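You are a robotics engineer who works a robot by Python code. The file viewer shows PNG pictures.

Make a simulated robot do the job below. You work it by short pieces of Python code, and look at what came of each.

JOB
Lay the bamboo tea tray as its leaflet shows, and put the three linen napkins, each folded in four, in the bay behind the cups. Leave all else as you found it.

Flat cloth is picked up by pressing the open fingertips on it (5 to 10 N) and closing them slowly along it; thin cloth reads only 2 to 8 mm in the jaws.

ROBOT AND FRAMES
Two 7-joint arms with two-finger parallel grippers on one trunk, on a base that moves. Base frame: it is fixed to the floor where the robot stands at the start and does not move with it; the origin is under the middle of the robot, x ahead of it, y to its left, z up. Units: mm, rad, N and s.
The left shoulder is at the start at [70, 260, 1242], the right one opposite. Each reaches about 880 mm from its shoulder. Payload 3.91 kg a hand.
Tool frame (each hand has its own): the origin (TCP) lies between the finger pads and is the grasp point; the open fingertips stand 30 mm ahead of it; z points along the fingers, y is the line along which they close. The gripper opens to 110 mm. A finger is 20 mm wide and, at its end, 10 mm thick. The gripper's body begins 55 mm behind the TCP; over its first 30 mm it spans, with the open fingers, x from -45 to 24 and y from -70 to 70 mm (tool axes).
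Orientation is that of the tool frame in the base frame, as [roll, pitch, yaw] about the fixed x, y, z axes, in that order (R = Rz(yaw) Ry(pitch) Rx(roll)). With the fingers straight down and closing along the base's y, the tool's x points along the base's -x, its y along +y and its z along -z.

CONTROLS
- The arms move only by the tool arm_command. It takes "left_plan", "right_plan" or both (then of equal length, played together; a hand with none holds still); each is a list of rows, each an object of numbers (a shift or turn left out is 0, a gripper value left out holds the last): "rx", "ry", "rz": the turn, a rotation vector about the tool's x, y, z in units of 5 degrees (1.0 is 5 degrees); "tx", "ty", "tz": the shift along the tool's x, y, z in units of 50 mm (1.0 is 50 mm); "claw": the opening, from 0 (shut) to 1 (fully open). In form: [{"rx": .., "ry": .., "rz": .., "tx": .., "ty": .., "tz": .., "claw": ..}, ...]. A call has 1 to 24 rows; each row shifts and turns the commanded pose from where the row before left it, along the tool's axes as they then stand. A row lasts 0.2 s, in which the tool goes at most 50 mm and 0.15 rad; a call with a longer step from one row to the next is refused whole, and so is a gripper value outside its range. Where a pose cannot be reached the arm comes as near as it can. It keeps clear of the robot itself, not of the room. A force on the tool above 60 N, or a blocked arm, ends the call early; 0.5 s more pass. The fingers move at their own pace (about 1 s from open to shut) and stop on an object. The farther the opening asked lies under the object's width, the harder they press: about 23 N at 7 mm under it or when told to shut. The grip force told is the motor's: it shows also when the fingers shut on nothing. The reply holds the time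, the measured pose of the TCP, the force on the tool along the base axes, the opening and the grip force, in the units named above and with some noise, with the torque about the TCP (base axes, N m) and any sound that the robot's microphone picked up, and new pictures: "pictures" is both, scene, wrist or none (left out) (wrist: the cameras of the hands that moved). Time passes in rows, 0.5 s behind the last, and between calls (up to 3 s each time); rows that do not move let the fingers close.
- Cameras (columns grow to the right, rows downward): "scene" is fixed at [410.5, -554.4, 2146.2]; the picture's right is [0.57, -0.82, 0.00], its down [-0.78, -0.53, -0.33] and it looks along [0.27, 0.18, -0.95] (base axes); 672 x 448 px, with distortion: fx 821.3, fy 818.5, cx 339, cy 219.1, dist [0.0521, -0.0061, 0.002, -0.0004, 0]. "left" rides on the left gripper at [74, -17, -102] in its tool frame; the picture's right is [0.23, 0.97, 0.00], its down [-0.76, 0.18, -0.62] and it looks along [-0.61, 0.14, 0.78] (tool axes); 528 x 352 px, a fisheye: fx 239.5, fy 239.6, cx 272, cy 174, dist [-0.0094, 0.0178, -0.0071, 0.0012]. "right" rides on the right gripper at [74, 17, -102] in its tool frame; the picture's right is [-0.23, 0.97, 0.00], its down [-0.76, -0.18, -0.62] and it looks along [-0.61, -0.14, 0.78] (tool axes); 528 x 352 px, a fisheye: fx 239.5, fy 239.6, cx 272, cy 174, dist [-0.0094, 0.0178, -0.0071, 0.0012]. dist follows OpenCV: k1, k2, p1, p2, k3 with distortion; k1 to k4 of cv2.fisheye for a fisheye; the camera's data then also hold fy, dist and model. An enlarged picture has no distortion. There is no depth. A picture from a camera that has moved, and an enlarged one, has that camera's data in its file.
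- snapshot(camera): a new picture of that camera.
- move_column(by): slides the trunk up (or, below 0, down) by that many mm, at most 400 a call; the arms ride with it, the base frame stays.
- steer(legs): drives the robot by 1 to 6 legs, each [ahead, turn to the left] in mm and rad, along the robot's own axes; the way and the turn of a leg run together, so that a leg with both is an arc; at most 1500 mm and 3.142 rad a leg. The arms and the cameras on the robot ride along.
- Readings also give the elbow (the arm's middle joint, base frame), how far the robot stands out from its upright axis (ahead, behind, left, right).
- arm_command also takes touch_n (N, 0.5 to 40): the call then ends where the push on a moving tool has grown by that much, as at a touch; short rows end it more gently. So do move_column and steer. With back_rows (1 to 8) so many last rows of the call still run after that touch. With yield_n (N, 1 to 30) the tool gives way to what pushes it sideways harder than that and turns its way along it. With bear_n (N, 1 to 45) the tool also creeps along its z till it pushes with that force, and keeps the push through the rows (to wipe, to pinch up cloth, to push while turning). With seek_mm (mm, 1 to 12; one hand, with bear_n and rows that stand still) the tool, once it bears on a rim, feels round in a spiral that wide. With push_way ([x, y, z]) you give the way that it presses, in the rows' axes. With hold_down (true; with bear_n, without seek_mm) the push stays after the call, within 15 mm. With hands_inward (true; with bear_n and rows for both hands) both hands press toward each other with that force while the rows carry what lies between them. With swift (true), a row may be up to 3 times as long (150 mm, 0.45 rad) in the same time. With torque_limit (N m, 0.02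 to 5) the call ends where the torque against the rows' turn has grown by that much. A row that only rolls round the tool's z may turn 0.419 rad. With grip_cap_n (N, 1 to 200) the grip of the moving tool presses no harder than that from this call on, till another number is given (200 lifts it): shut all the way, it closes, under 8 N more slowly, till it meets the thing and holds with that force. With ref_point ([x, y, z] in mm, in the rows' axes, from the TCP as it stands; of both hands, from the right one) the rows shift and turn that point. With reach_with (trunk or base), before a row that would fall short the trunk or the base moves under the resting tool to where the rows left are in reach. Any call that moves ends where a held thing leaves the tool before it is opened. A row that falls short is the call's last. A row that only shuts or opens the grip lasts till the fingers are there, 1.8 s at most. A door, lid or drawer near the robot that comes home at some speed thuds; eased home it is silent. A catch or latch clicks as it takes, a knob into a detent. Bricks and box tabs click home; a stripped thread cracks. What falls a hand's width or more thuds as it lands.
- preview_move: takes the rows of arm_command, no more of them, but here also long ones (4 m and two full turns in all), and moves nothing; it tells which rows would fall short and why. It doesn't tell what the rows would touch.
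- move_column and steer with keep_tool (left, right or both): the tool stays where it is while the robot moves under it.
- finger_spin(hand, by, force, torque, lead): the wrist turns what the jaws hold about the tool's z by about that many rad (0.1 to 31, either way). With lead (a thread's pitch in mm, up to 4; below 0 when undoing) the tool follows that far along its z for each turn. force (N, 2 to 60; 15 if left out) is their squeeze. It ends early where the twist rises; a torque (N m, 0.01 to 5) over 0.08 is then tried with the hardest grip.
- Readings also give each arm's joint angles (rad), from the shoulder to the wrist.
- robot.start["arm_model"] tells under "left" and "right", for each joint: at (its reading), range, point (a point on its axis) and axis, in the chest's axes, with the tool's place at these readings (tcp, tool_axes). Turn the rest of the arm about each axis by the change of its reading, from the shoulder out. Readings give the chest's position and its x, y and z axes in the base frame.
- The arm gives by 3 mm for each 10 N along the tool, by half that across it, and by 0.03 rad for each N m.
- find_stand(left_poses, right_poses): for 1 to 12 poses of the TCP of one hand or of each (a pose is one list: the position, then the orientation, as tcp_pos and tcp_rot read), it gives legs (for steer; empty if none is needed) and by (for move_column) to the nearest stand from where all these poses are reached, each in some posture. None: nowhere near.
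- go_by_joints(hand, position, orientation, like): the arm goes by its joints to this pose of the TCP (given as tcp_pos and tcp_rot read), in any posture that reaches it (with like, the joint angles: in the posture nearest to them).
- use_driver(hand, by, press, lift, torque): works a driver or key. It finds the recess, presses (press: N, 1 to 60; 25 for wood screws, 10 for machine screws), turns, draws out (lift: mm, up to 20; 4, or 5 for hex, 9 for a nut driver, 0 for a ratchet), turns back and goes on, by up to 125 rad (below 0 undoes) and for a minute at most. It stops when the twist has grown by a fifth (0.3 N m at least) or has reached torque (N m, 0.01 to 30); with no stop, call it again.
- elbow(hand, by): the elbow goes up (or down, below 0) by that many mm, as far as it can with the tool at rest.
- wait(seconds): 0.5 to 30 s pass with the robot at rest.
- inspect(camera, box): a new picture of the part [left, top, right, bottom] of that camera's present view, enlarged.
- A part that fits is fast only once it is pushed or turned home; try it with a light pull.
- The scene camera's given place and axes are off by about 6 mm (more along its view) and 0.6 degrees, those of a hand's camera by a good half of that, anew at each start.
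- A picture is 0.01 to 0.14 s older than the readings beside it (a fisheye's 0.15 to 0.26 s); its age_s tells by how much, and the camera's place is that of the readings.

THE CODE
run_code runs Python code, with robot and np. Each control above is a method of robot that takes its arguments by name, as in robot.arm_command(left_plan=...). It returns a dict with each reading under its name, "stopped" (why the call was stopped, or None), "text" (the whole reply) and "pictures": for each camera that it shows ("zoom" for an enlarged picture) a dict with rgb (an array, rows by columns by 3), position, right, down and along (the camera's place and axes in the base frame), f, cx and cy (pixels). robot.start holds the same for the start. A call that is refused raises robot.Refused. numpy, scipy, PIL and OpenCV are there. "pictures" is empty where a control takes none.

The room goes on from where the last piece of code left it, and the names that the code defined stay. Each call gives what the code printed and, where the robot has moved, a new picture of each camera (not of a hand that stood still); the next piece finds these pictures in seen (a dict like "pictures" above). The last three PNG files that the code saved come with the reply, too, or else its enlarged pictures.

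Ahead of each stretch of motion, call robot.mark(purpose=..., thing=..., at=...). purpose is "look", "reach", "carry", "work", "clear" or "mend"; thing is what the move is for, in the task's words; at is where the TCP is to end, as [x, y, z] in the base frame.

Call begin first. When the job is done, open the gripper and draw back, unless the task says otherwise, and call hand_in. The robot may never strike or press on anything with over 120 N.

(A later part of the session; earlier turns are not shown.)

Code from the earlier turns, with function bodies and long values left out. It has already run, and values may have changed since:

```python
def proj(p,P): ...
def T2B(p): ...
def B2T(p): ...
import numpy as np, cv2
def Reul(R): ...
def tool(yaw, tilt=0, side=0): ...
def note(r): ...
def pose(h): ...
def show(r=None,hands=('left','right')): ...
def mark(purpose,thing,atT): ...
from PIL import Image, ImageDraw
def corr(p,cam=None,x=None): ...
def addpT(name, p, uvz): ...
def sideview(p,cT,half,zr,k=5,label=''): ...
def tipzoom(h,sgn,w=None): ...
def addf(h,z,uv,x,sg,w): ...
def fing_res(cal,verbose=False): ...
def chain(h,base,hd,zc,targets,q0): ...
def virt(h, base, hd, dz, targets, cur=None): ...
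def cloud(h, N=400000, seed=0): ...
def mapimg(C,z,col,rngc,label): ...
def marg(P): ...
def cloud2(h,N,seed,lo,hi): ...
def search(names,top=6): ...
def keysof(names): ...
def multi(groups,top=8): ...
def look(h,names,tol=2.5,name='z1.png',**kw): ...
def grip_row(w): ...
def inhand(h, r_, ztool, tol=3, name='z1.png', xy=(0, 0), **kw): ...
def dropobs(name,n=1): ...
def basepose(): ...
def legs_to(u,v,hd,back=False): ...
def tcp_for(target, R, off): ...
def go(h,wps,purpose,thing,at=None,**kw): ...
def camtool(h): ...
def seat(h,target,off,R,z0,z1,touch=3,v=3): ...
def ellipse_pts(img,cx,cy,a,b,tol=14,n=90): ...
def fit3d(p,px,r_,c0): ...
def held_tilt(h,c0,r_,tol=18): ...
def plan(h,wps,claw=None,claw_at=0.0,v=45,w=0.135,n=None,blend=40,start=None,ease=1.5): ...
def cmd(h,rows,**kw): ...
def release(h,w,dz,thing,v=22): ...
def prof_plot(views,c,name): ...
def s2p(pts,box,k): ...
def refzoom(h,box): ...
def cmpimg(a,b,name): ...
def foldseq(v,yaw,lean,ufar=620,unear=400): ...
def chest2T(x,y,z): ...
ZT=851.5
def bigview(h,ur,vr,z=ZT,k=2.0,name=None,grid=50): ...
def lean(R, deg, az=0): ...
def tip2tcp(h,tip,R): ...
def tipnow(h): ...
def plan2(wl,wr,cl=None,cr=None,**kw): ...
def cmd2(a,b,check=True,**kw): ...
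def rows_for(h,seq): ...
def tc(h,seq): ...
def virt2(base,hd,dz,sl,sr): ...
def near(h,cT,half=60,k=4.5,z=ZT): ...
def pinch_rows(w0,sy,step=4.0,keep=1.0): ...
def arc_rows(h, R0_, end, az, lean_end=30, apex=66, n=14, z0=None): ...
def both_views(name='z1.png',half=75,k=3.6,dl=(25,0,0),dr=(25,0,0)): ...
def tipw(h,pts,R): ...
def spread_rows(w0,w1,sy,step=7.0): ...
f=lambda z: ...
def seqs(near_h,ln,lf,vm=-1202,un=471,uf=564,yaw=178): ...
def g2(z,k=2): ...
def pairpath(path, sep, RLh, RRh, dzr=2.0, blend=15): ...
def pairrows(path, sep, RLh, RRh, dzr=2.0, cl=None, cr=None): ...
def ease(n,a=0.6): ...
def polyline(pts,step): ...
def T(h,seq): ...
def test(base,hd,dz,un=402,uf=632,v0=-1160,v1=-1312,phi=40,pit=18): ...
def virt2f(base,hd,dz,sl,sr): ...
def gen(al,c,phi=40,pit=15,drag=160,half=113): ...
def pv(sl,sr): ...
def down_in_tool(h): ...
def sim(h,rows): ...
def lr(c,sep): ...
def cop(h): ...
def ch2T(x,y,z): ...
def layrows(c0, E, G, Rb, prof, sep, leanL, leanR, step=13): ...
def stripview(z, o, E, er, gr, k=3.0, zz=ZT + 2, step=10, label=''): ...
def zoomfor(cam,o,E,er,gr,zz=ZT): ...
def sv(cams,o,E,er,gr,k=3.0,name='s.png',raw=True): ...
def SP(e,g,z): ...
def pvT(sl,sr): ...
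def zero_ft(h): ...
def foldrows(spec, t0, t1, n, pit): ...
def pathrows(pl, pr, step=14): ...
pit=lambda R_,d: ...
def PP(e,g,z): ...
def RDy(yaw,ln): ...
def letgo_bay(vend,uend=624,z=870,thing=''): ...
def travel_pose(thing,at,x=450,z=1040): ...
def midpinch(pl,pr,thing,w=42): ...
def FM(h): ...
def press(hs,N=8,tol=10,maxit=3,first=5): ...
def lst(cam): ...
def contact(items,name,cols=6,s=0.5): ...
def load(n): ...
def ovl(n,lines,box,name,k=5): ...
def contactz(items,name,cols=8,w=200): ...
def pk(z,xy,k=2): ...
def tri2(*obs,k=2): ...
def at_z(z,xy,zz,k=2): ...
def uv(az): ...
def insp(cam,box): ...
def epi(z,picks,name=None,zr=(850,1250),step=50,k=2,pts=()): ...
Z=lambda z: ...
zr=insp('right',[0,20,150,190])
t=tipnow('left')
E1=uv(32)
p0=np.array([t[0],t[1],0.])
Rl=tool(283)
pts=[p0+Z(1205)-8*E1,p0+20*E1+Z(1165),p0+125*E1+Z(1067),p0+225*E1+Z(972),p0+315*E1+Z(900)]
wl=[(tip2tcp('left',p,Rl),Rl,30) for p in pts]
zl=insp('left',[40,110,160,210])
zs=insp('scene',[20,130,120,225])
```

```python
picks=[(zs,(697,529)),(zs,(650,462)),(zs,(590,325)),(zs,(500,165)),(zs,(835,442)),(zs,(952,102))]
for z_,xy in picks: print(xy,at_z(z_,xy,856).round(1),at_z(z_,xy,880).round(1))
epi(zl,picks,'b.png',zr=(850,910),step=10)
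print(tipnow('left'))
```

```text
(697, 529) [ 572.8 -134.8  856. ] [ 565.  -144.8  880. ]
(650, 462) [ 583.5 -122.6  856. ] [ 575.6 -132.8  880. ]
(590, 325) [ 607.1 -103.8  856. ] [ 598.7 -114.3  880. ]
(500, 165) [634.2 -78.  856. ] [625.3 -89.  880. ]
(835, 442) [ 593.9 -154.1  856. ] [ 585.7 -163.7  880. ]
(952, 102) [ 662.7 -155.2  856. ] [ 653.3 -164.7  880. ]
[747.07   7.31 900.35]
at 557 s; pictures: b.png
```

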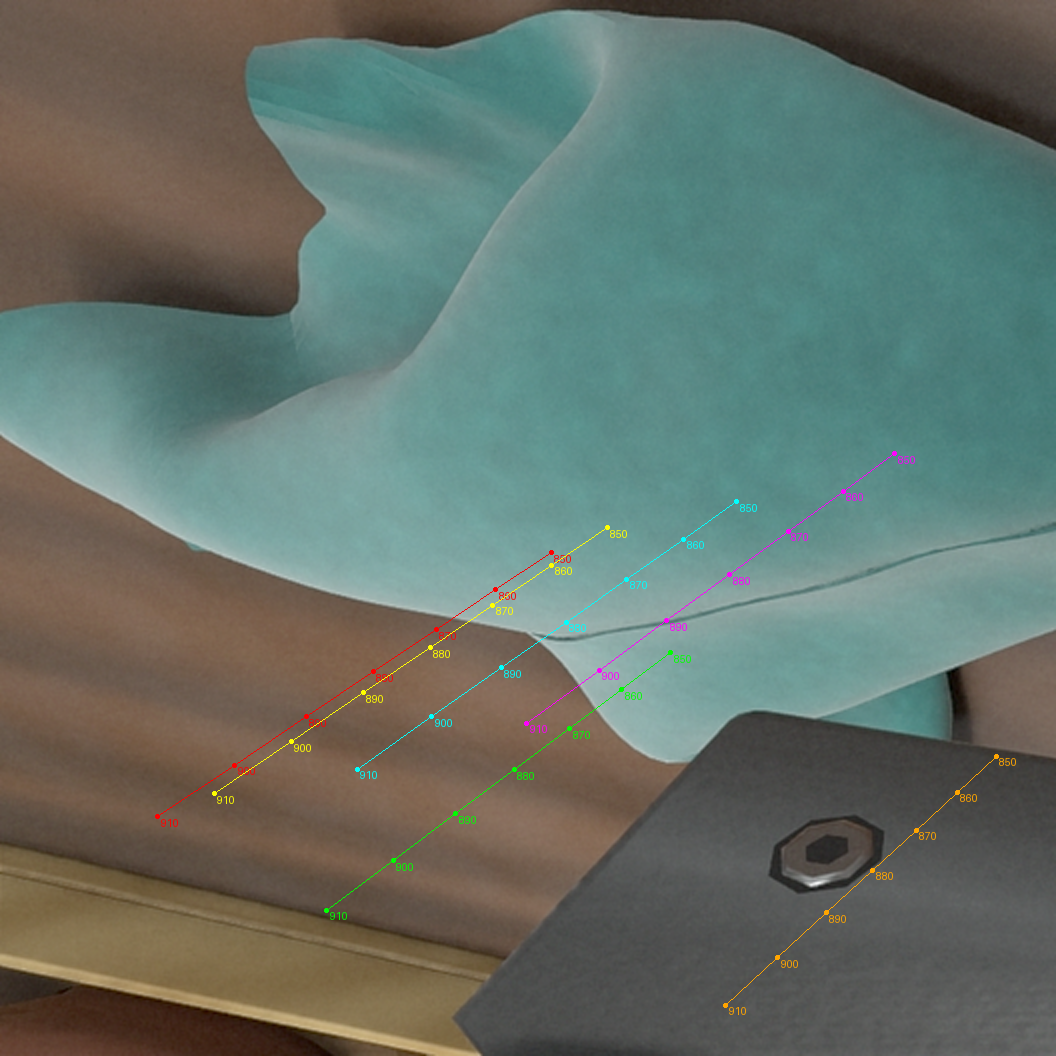

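```python
t=tipnow('left'); Rr=tool(218)
wl=tipw('left',[t+[-2,-2,0]],tool(245))
wr=[(tip2tcp('right',(570,-210,1000),Rr),Rr,60),(tip2tcp('right',(594,-142,908),Rr),Rr)]
a,b=plan2(wl,wr,cr=24,v=40)
mark('reach','teal napkin',(594,-142,882)); r=cmd2(a,b); zero_ft('right')
zr=insp('right',[190,40,370,220]); Image.fromarray(g2(zr)).save('a.png')
```

```text
t 559.4 stopped: None
left T [744.    6.  929.9] yaw -115.1 z [-0.0, 0.0, -1.0] F [ 0.2 -0.1 -0.6] M [0.   0.01 0.01] w 1.5 g 23.1 q [ 1.68 -0.12 -2.3   0.77 -1.08  0.6   0.47] elb [ 515.   88. 1257.]
right T [ 593.8 -142.2  937.6] yaw -142.1 z [0.001, 0.002, -1.0] F [ 0.2 -0.4  0.1] M [ 0.06  0.03 -0.01] w 23.5 g 0.1 q [ 1.79  0.05 -2.05  1.66 -1.08  0.18 -0.53] elb [ 556. -354. 1306.]
  | left joints allow a turn about the tool's z of: [3.665, -2.967]
  | right joints allow a turn about the tool's z of: [3.665, -2.618]
  | stops so far: 3, the hardest at 73 N
at 559 s; pictures: scene, right, left, a.png
```

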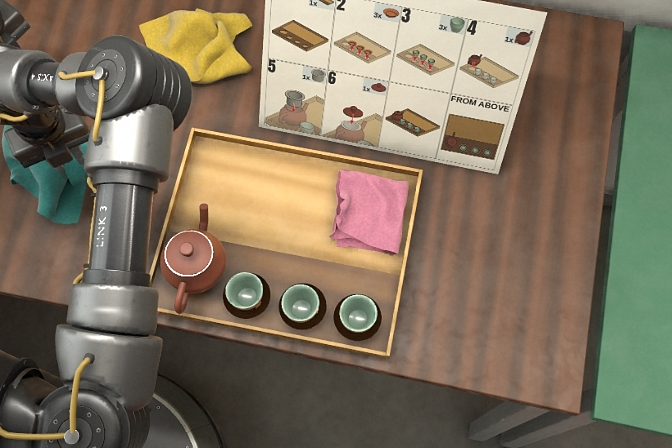

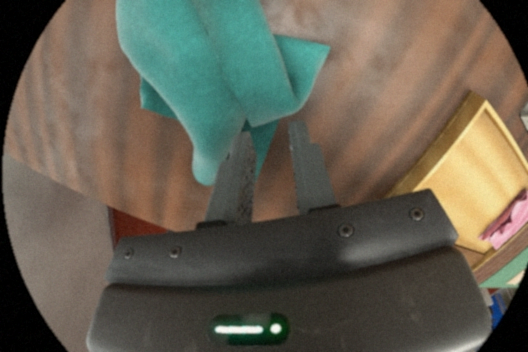

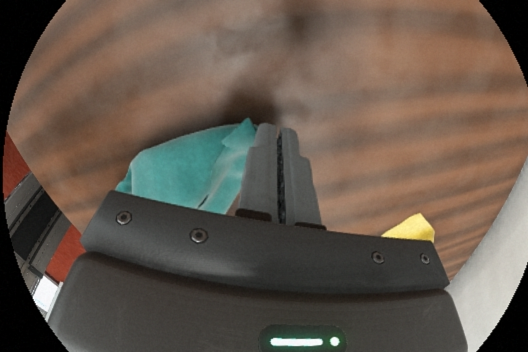

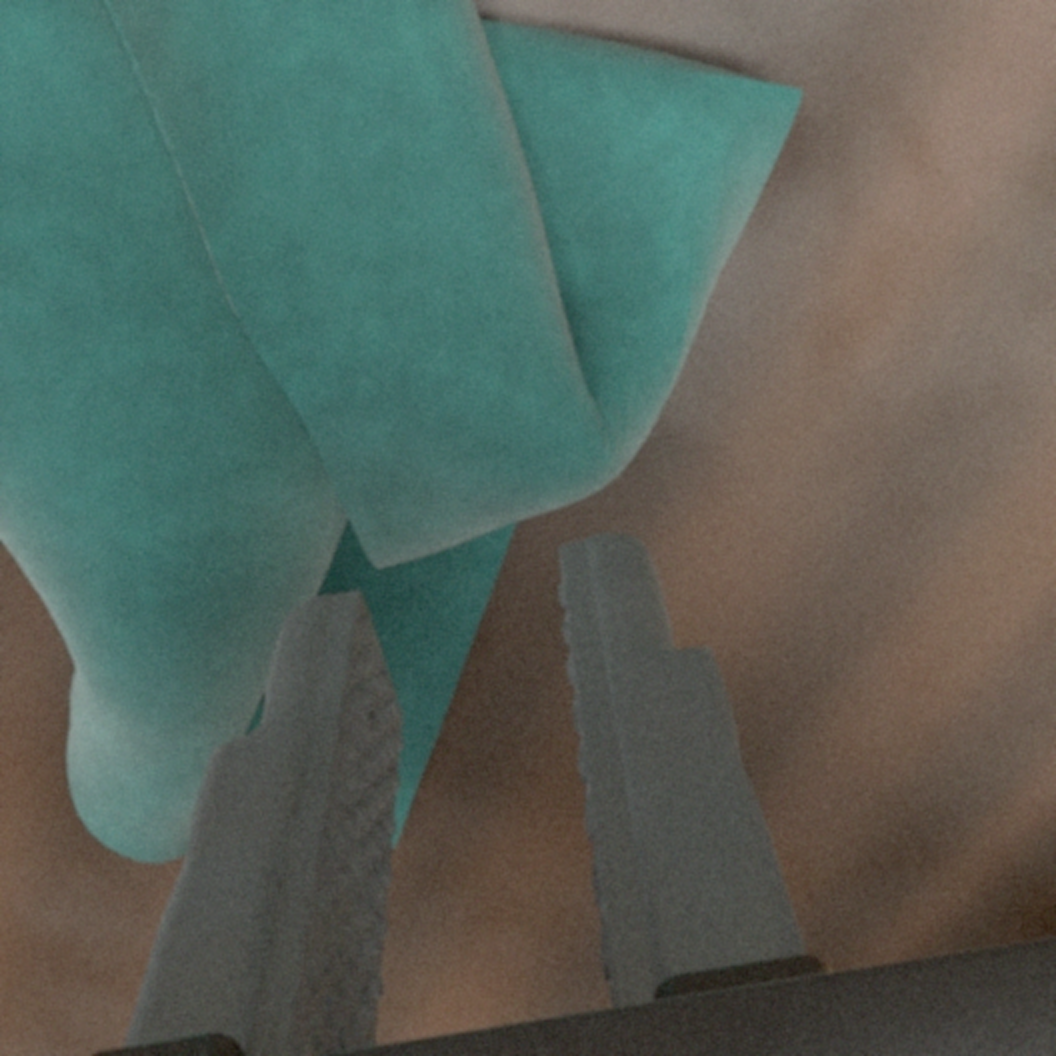

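```python
P2=tri2((zr,(379,568)),(zs,(697,529))); tri2((zr,(803,92)),(zs,(952,102)))
def feet(z,c,yaw,w,zs_=(852,),I=None,k=2,col=('red','yellow','cyan')):
    I=I or Image.fromarray(g2(z,k)); d=ImageDraw.Draw(I); x=uv(yaw-180); y=uv(yaw-270); cc=corr(z)
    for zz,cl in zip(zs_,col):
        for s in (-1,1):
            P=[np.array([c[0],c[1],zz])+a*x+s*b*y for a,b in ((-10,w/2),(10,w/2),(10,w/2+10),(-10,w/2+10),(-10,w/2))]
            q=(proj(cc,T2B(np.array(P)))+0.5)*k-0.5; d.line([tuple(p) for p in q],fill=cl)
    return I
I=epi(zr,[(zs,(650,462)),(zs,(590,325)),(zs,(500,165)),(zs,(770,500)),(zs,(835,442)),(zs,(890,380))],zr=(850,900),step=10)
feet(zr,(594,-142),218,24,(870,),I).save('a.png')
```

```text
[ 572.1 -133.9  856.2] [1.1 1.1]
[ 660.5 -157.4  861.5] [0.1 0.1]
at 559 s; pictures: a.png
```

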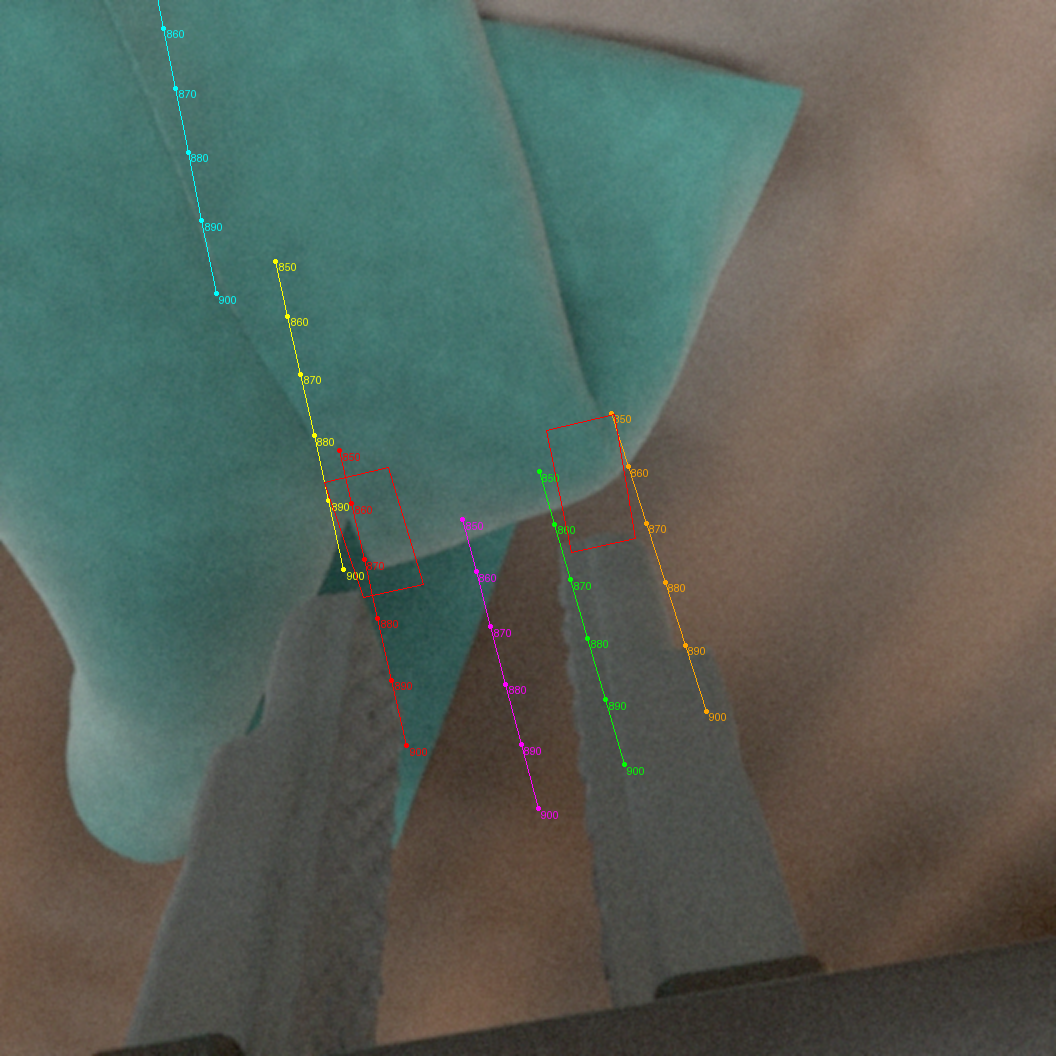

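```python
c=np.array([594,-142,0.])-2*uv(38)+1.5*uv(-52)
wr=tipw('right',[(c[0],c[1],880),(c[0],c[1],860)],Rr)
r=go('right',wr,'reach','teal napkin',v=14)
mark('work','teal napkin',wr[-1][0]); r=press(['right'],N=6,tol=7); print(tipnow('right'))
zr=insp('right',[190,60,350,220]); Image.fromarray(g2(zr)).save('a.png')
```

```text
rows 5
t 560.8 stopped: None
right T [ 593.6 -145.8  888.8] yaw -142.1 z [0.001, 0.002, -1.0] F [ 0.5 -0.2 -0.1] M [ 0.01  0.08 -0.01] w 23.5 g 0.0 q [ 1.7   0.04 -2.1   1.62 -1.04  0.11 -0.57] elb [ 561. -351. 1269.]
  | right joints allow a turn about the tool's z of: [3.665, -2.618]
  | stops so far: 3, the hardest at 73 N
{'right': (14.1, 8.5)}
{'right': (15.9, 5.8)}
{'right': (-2.8, 5.2)}
[ 593.37 -144.87  852.4 ]
at 564 s; pictures: scene, right, a.png
```

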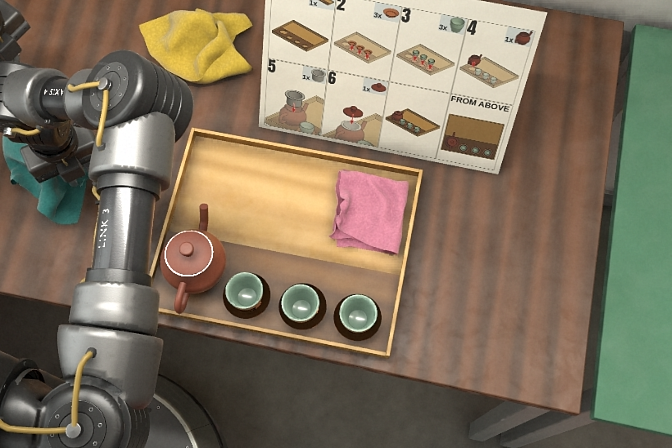

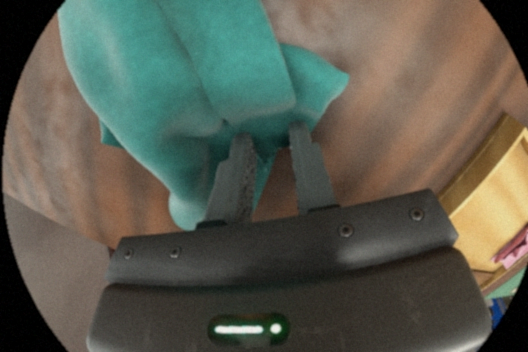

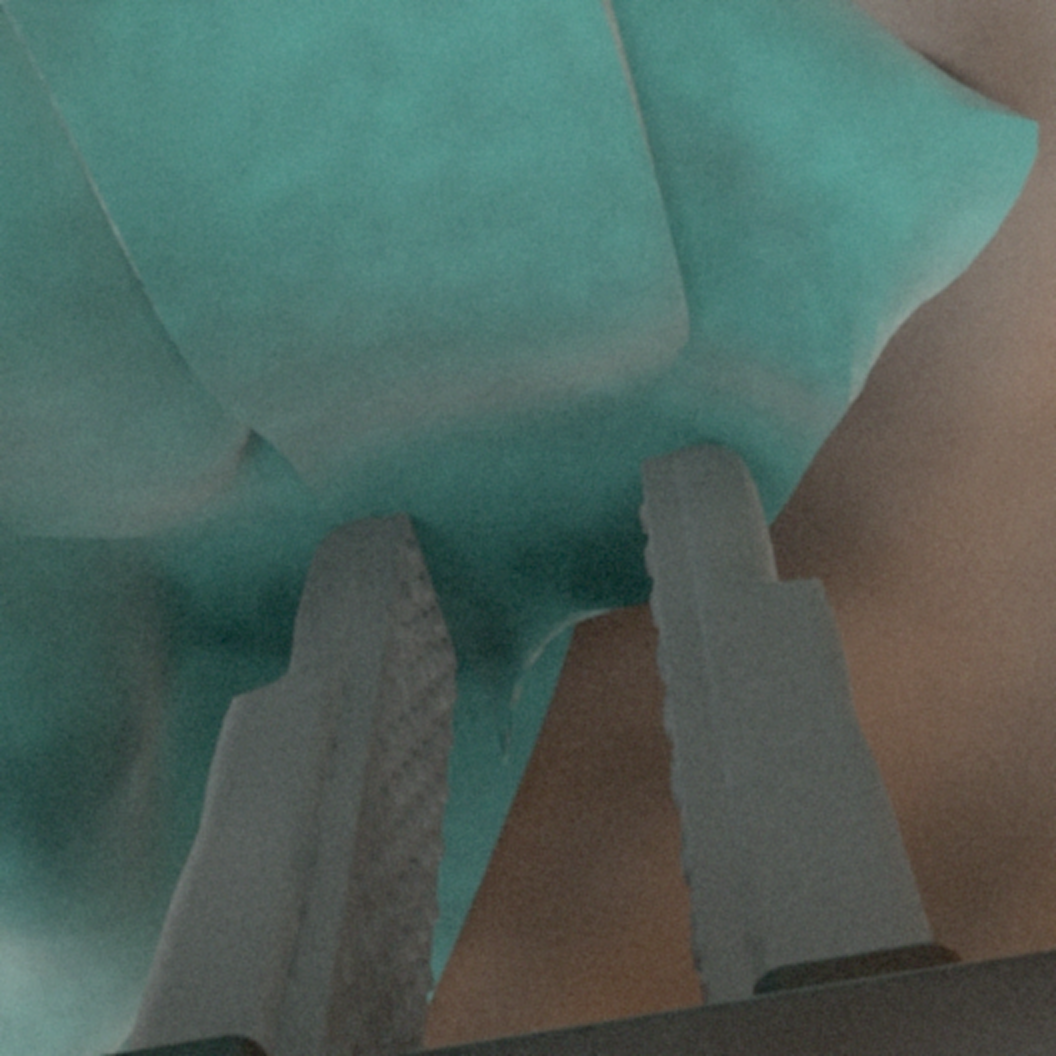

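```python
r=note(robot.arm_command(right_plan=pinch_rows(23.5,1,step=3.5),bear_n=6)); show(r,['right'])
zr=insp('right',[190,60,350,220]); Image.fromarray(g2(zr)).save('a.png')
```

```text
t 566.4 stopped: None
right T [ 598.8 -152.2  881.4] yaw -142.1 z [0.006, -0.003, -1.0] F [-0.1  0.4  6.3] M [ 0.08  0.08 -0.02] w 1.9 g 22.5 q [ 1.69  0.05 -2.11  1.6  -1.03  0.09 -0.59] elb [ 562. -353. 1264.]
  | right joints allow a turn about the tool's z of: [3.665, -2.618]
  | stops so far: 3, the hardest at 73 N
at 566 s; pictures: scene, right, a.png
```

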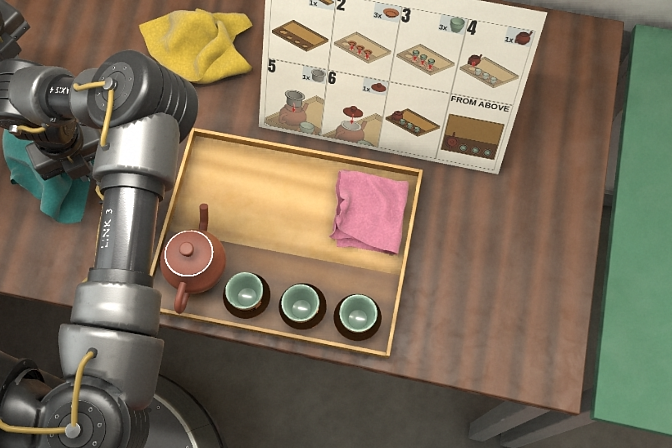

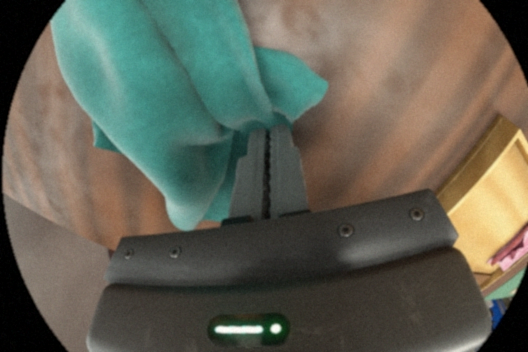

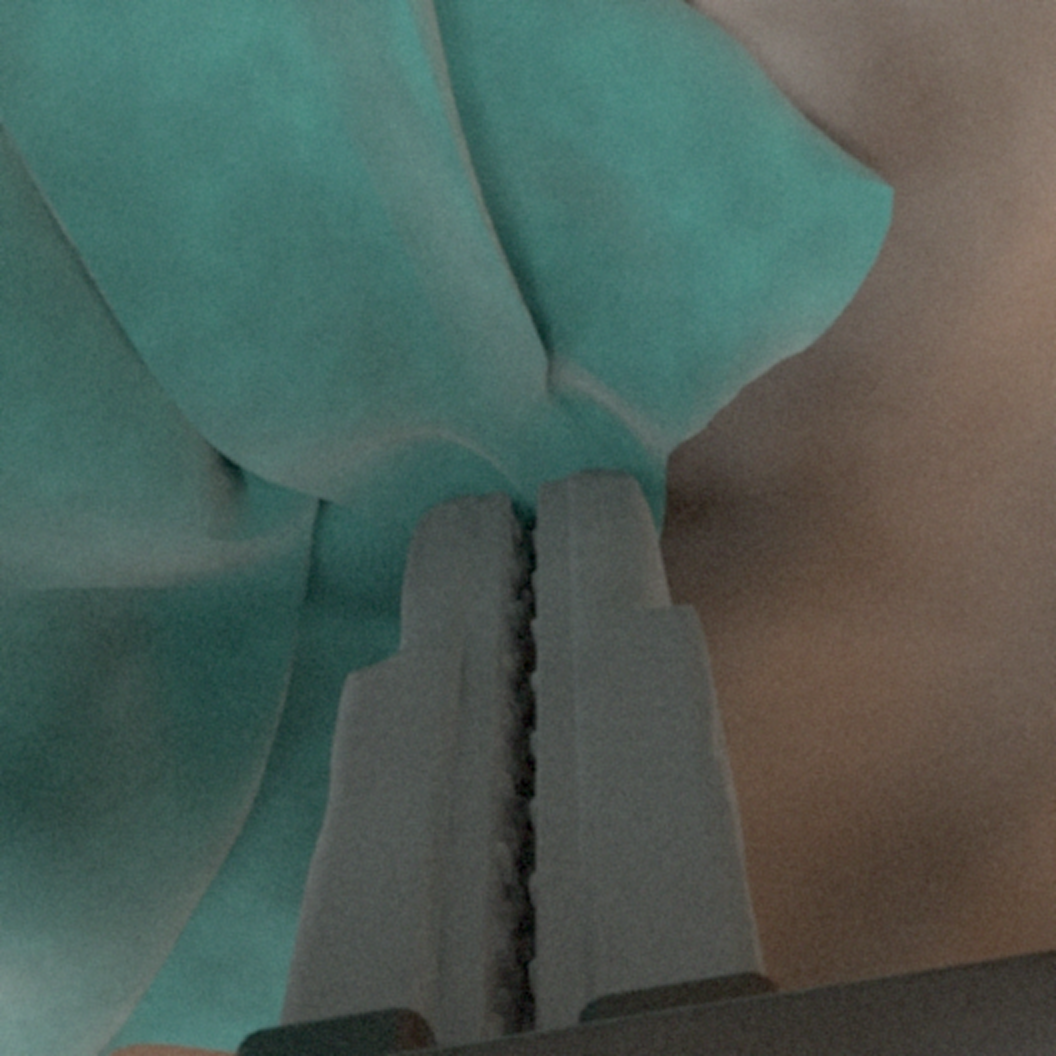

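```python
E=uv(36); G=uv(-54); OA=np.array([500,-165,0.]); Rb=tool(216)
tl=tipnow('left'); tr=tipnow('right'); print(tl,tr,np.linalg.norm(tl-tr))
def pair_at(c,az,sep,dz=0): return c+uv(az)*np.sqrt(sep**2-dz**2)/2+Z(dz/2), c-uv(az)*np.sqrt(sep**2-dz**2)/2-Z(dz/2)
c0=(tl+tr)/2; c1=SP(122,-140,1125)
keys=[(np.r_[c0[:2]+[-6,4],925],46,214,25,238,218),(np.r_[(0.6*c0+0.4*c1)[:2],1020],41,213,0,225,217),(c1,36,213,0,216,216)]
pl=[(tl,pose('left')[1])]; pr=[(tr,pose('right')[1])]
for c_,az,sep,dz,yl,yr in keys:
    l_,r_=pair_at(c_,az,sep,dz); pl.append((l_,tool(yl))); pr.append((r_,tool(yr)))
a,b=pathrows(pl,pr,step=20); print(len(a),robot.preview_move(left_plan=a,right_plan=b)['text'][:300]); print(np.linalg.norm(sim('left',a)-sim('right',b),axis=1).round(), pl[-1][0],pr[-1][0])
```

```text
[744.18   5.37 900.55] [ 599.06 -151.52  852.4 ] 219.07496778804094
18 every row is in reach
[218. 216. 215. 214. 213. 213. 213. 213. 213. 213. 213. 213. 213. 213. 213. 213. 213. 213.] [ 602.57   82.57 1125.  ] [ 430.25  -42.63 1125.  ]
at 566 s; pictures: scene
```

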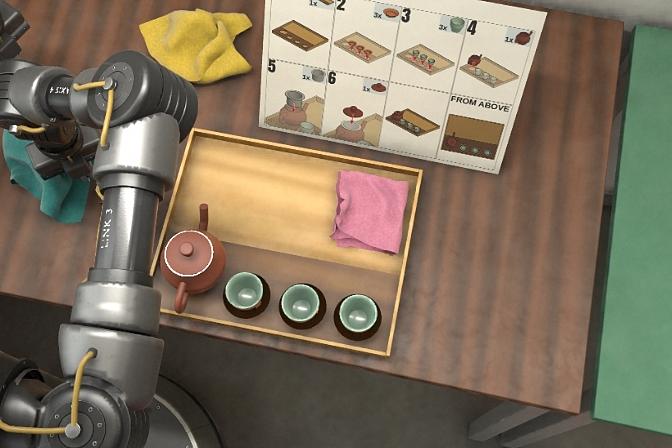

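```python
mark('carry','teal napkin',tip2tcp('right',pr[-1][0],Rb)); r=cmd2(a+[{}],b+[{}],check=False)
zl=insp('left',[150,0,400,200]); zr=insp('right',[150,0,400,200]); Image.fromarray(np.hstack([g2(zl,1.5),g2(zr,1.5)])).save('a.png')
```

```text
t 570.7 stopped: None
left T [ 603.3   82.8 1154.1] yaw -144.0 z [-0.001, 0.001, -1.0] F [ 0.3  0.1 -0.6] M [-0.03  0.03  0.  ] w 1.5 g 23.0 q [ 2.25  0.34 -2.07  1.7  -1.25  0.59  0.26] elb [ 421.  249. 1453.]
right T [ 431.7  -44.4 1151. ] yaw -143.6 z [-0.006, -0.004, -1.0] F [ 0.5 -0.2 -0.6] M [ 0.03  0.06 -0.02] w 1.9 g 22.8 q [ 2.24 -0.15 -1.63  1.88 -1.18  0.58  0.01] elb [ 468. -285. 1463.]
  | left joints allow a turn about the tool's z of: [3.316, -2.793]
  | right joints allow a turn about the tool's z of: [2.967, -3.142]
  | stops so far: 3, the hardest at 73 N
at 571 s; pictures: scene, right, left, a.png
```

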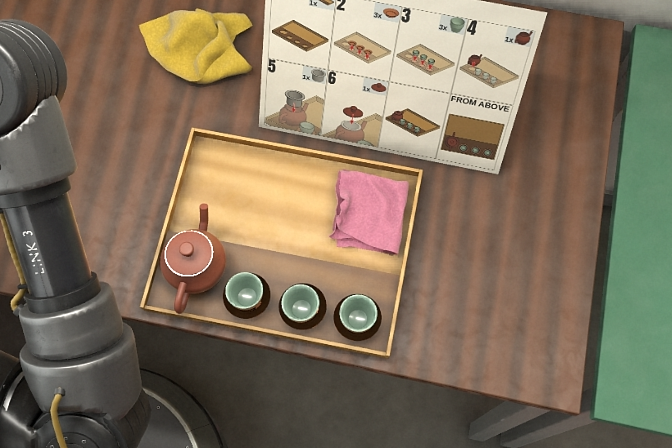

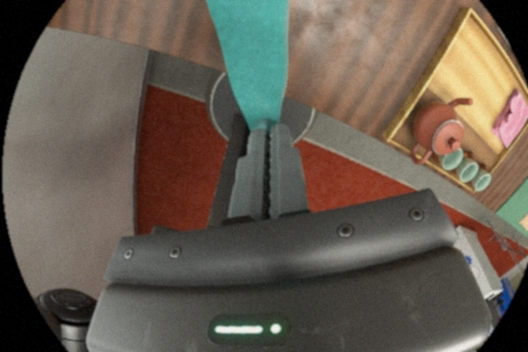

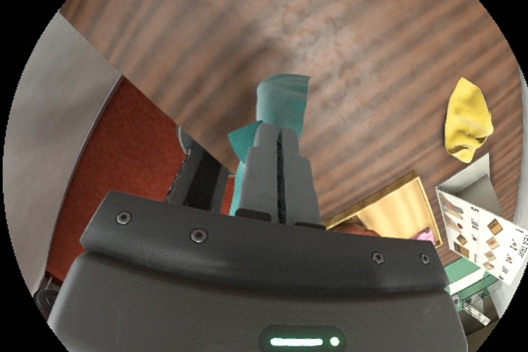

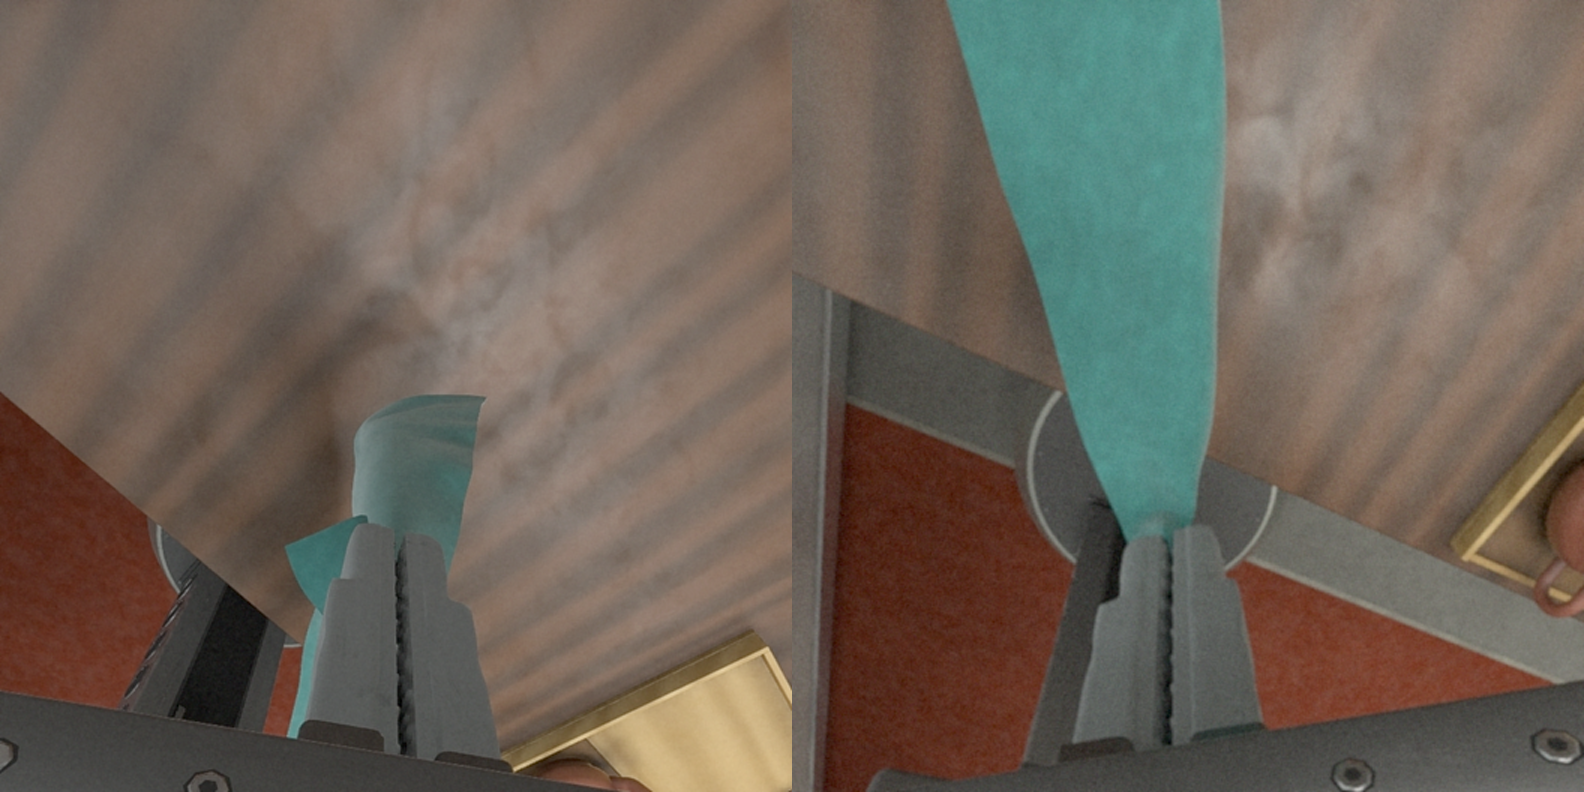

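```python
zl=insp('left',[200,40,360,200]); zr=insp('right',[100,0,430,10]); Image.fromarray(g2(zl)).save('a.png'); Image.fromarray(g2(zr)).save('b.png'); print(zr['f'],zr['cx'],zr['cy'])
```

```text
246.5 281.1 506.9
at 574 s; pictures: a.png, b.png
```

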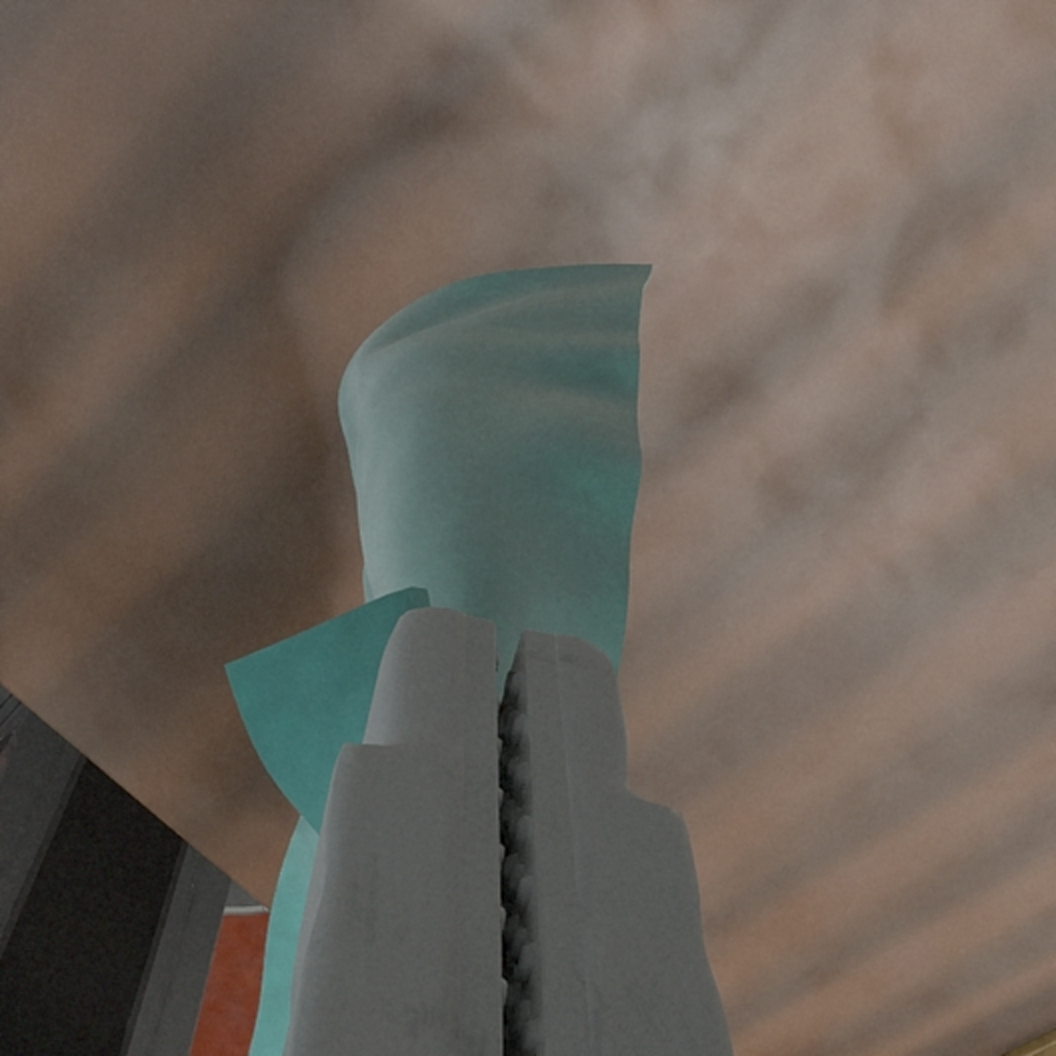

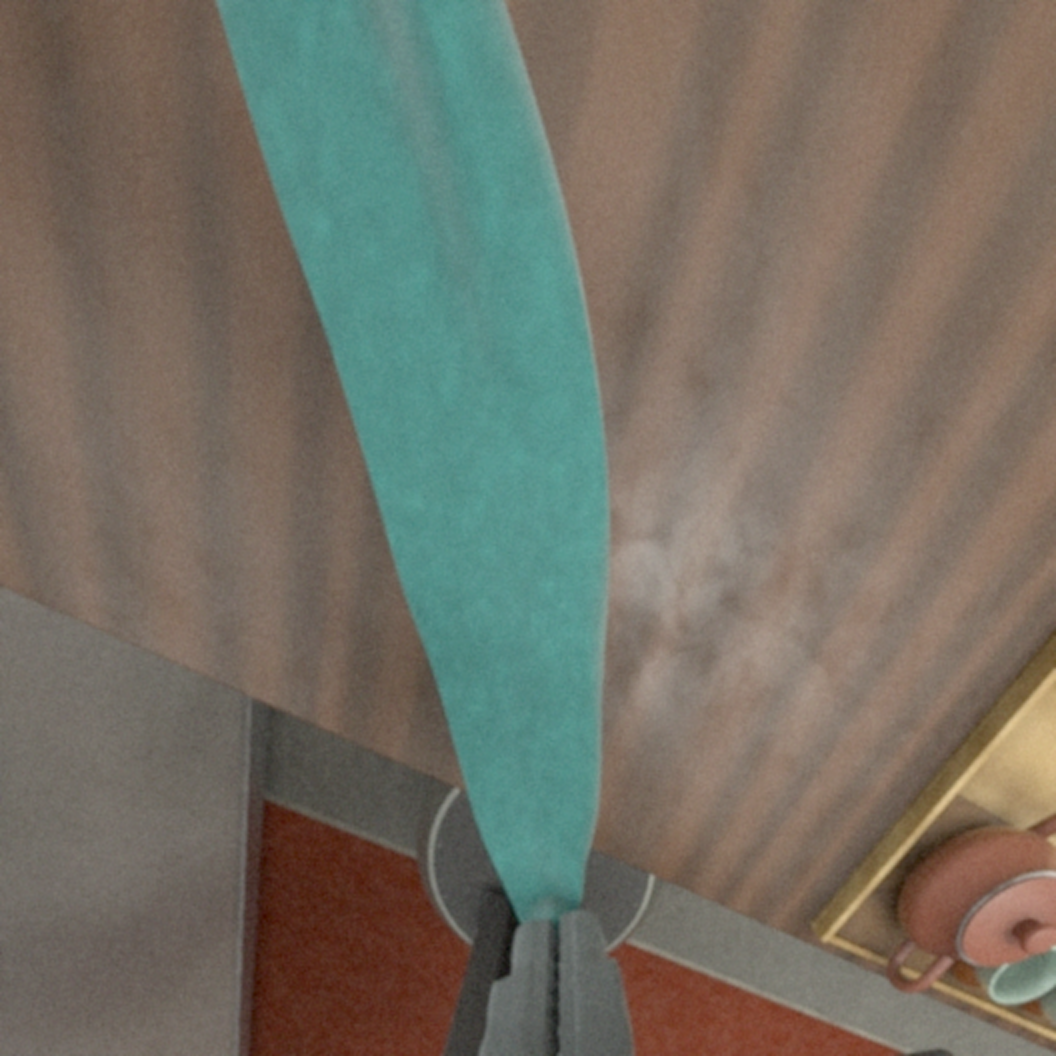

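```python
def eg(P): P=np.array(P,float); return np.array([(P-OA)@E,(P-OA)@G,P[2]]).round(1)
for xy in [(651,265),(480,275),(340,400),(640,470),(620,665)]:
    print(xy,[eg(at_z(zl,xy,z)).tolist() for z in (890,910,1000,1100)])
print(eg(tipnow('left')),eg(tipnow('right')), eg(B2T(zl['position'])))
for xy in [(217,0),(500,0),(380,500),(608,500),(510,915),(582,905)]: print(xy,[eg(at_z(zr,xy,z)).tolist() for z in (1110,1120)])
print('D1',eg(at_z(zl,(225,663),1125)))
```

```text
(651, 265) [[229.2, -96.6, 890.0], [233.2, -100.0, 910.0], [251.4, -115.2, 1000.0], [271.5, -132.1, 1100.0]]
(480, 275) [[216.8, -137.7, 890.0], [221.5, -138.8, 910.0], [242.7, -143.8, 1000.0], [266.3, -149.4, 1100.0]]
(340, 400) [[177.8, -166.5, 890.0], [184.7, -166.0, 910.0], [215.6, -163.9, 1000.0], [249.9, -161.6, 1100.0]]
(640, 470) [[178.6, -83.0, 890.0], [185.4, -87.2, 910.0], [216.1, -105.7, 1000.0], [250.2, -126.4, 1100.0]]
(620, 665) [[119.8, -70.3, 890.0], [129.9, -75.1, 910.0], [175.1, -96.8, 1000.0], [225.4, -121.0, 1100.0]]
[ 229.8 -138.9 1124.3] [  15.9 -138.4 1122. ] [ 303.4 -156.6 1256.2]
(217, 0) [[167.5, -152.9, 1110.0], [162.2, -150.7, 1120.0]]
(500, 0) [[158.7, -114.8, 1110.0], [154.0, -115.3, 1120.0]]
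(380, 500) [[118.1, -152.9, 1110.0], [116.3, -150.7, 1120.0]]
(608, 500) [[107.8, -108.5, 1110.0], [106.7, -109.4, 1120.0]]
(510, 915) [[24.1, -154.4, 1110.0], [28.9, -152.1, 1120.0]]
(582, 905) [[22.2, -131.5, 1110.0], [27.2, -130.8, 1120.0]]
D1 [ 228.2 -168.1 1125. ]
at 574 s; pictures: none, as the robot has not moved
```

```python
azg=-54; aze=36
tl=tipnow('left'); tr=tipnow('right'); Rl1=lean(Rb,15,azg+180)
pl=[(tl,pose('left')[1]),(tl+5*E+Z(-6),Rl1)]; pr=[(tr,pose('right')[1]),(tr-5*E+Z(-4),Rl1)]
a,b=pathrows(pl,pr,step=2.0); print(len(a))
mark('work','teal napkin',tip2tcp('right',pr[-1][0],Rl1)); r=cmd2(a+[{},{}],b+[{},{}])
print(eg(tipnow('left')),eg(tipnow('right')),[FM(h)[0]@E for h in ('left','right')])
zl=insp('left',[200,40,360,200]); zr=insp('right',[100,0,430,10]); Image.fromarray(np.hstack([g2(zl,1.5),g2(zr,1.5)])).save('a.png')
```

```text
4
t 575.3 stopped: None
left T [ 611.3   79.3 1147.5] yaw -143.9 z [-0.153, 0.211, -0.965] F [-0.1  0.4 -0.4] M [-0.07 -0.01 -0.01] w 1.5 g 23.4 q [ 2.27  0.06 -2.32  1.49 -1.29  0.81  0.12] elb [ 439.  151. 1465.]
right T [ 432.1  -53.9 1146. ] yaw -144.3 z [-0.148, 0.212, -0.966] F [ 0.5 -0.3  0. ] M [ 0.05  0.06 -0.01] w 1.9 g 23.1 q [ 2.09  0.04 -1.57  2.   -1.06  0.48  0.04] elb [ 512. -352. 1425.]
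  | left joints allow a turn about the tool's z of: [3.142, -2.967]
  | right joints allow a turn about the tool's z of: [2.967, -3.142]
  | stops so far: 3, the hardest at 73 N
[ 234.1 -139.1 1118.7] [  11.1 -138.1 1118. ] [np.float64(0.15641432495110882), np.float64(0.2193506467498285)]
at 576 s; pictures: scene, right, left, a.png
```

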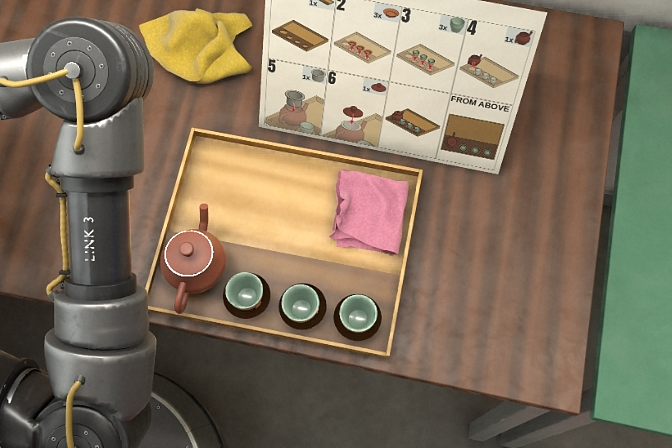

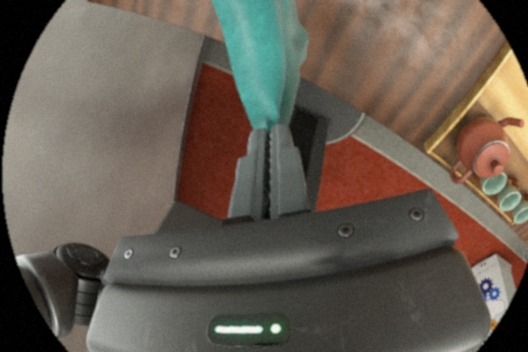

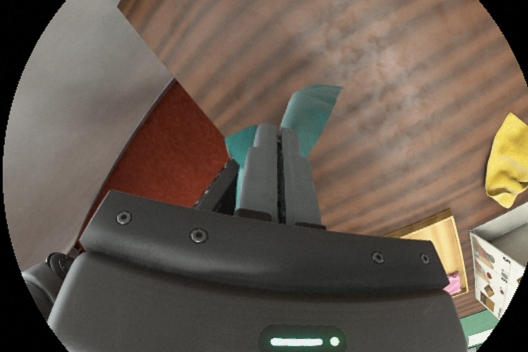

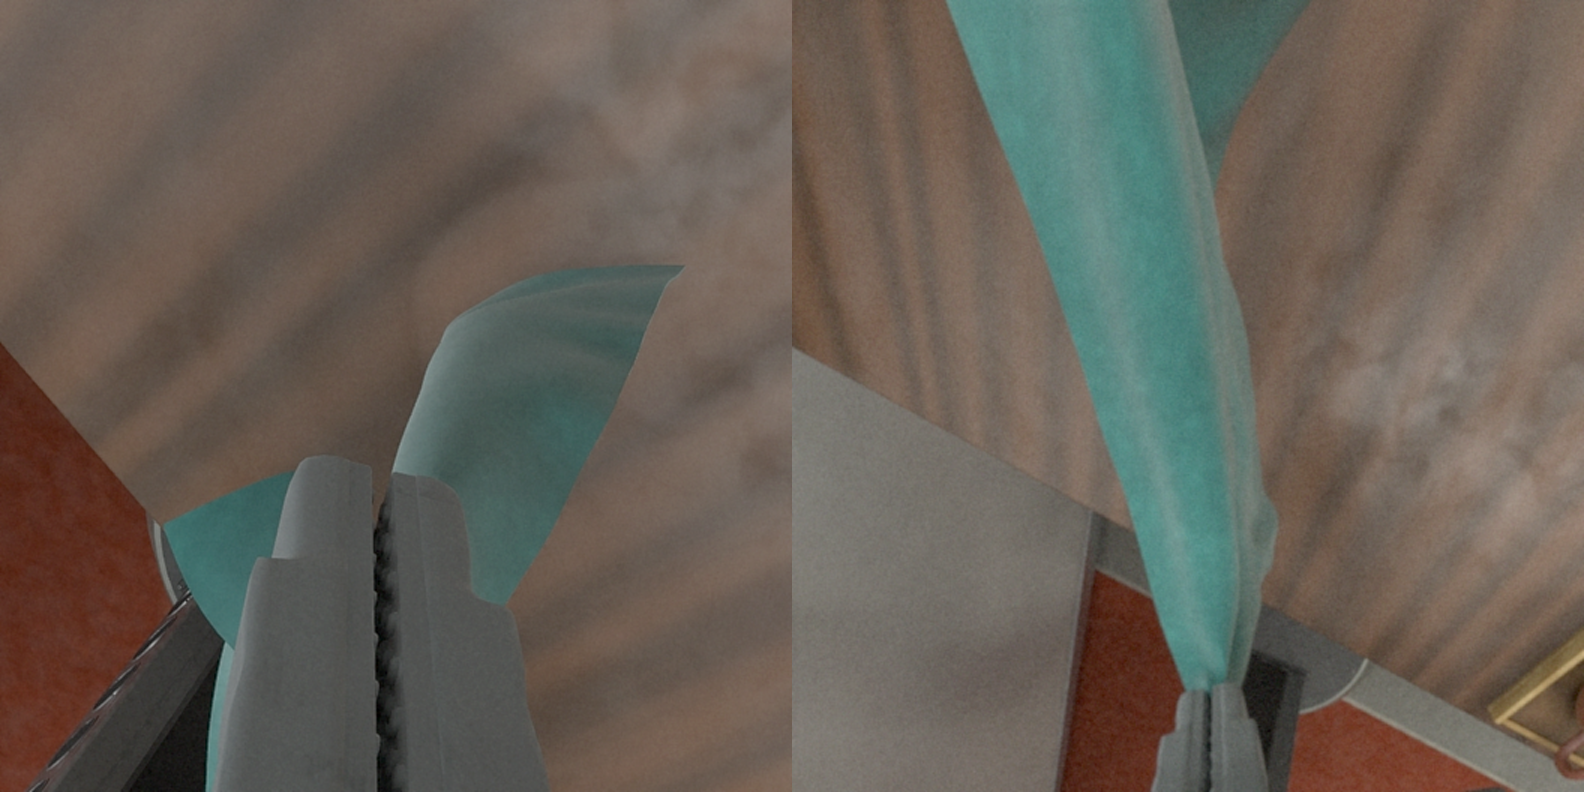

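```python
el,er=234.3,10.8
def pairpath_eg(keys,el,er):
    pl=[(tipnow('left'),pose('left')[1])]; pr=[(tipnow('right'),pose('right')[1])]
    for g,h,ln in keys:
        R=lean(Rb,ln,azg+180); pl.append((SP(el,g,ZT+h),R)); pr.append((SP(er,g,ZT+h),R))
    return pl,pr
pl,pr=pairpath_eg([(-128,228,15),(-88,200,15),(-10,150,15),(26,113,12),(24,98,10)],el,er)
a,b=pathrows(pl,pr,step=15); print(len(a))
mark('work','teal napkin',tip2tcp('right',pr[-1][0],pr[-1][1])); r=cmd2(a+[{}],b+[{}])
zz=sv(['left','right','scene'],OA,E,(-30,290),(-190,60),k=2.0)
```

```text
17
t 579.7 stopped: None
left T [705.7 -51.4 979.5] yaw -144.0 z [-0.101, 0.139, -0.985] F [ 0.3  0.2 -0.5] M [-0.06  0.04  0.  ] w 1.5 g 22.6 q [ 1.76 -0.35 -2.44  0.66 -1.28  0.83 -0.05] elb [ 496.    4. 1277.]
right T [ 525.3 -183.5  979. ] yaw -143.9 z [-0.097, 0.142, -0.985] F [ 0.5 -0.   0.3] M [0.   0.05 0.  ] w 1.9 g 23.1 q [ 1.82  0.3  -1.91  2.03 -1.07  0.16 -0.37] elb [ 554. -446. 1316.]
  | left joints allow a turn about the tool's z of: [3.142, -3.142]
  | right joints allow a turn about the tool's z of: [3.316, -2.618]
  | stops so far: 3, the hardest at 73 N
at 580 s; pictures: scene, right, left, s.png
```

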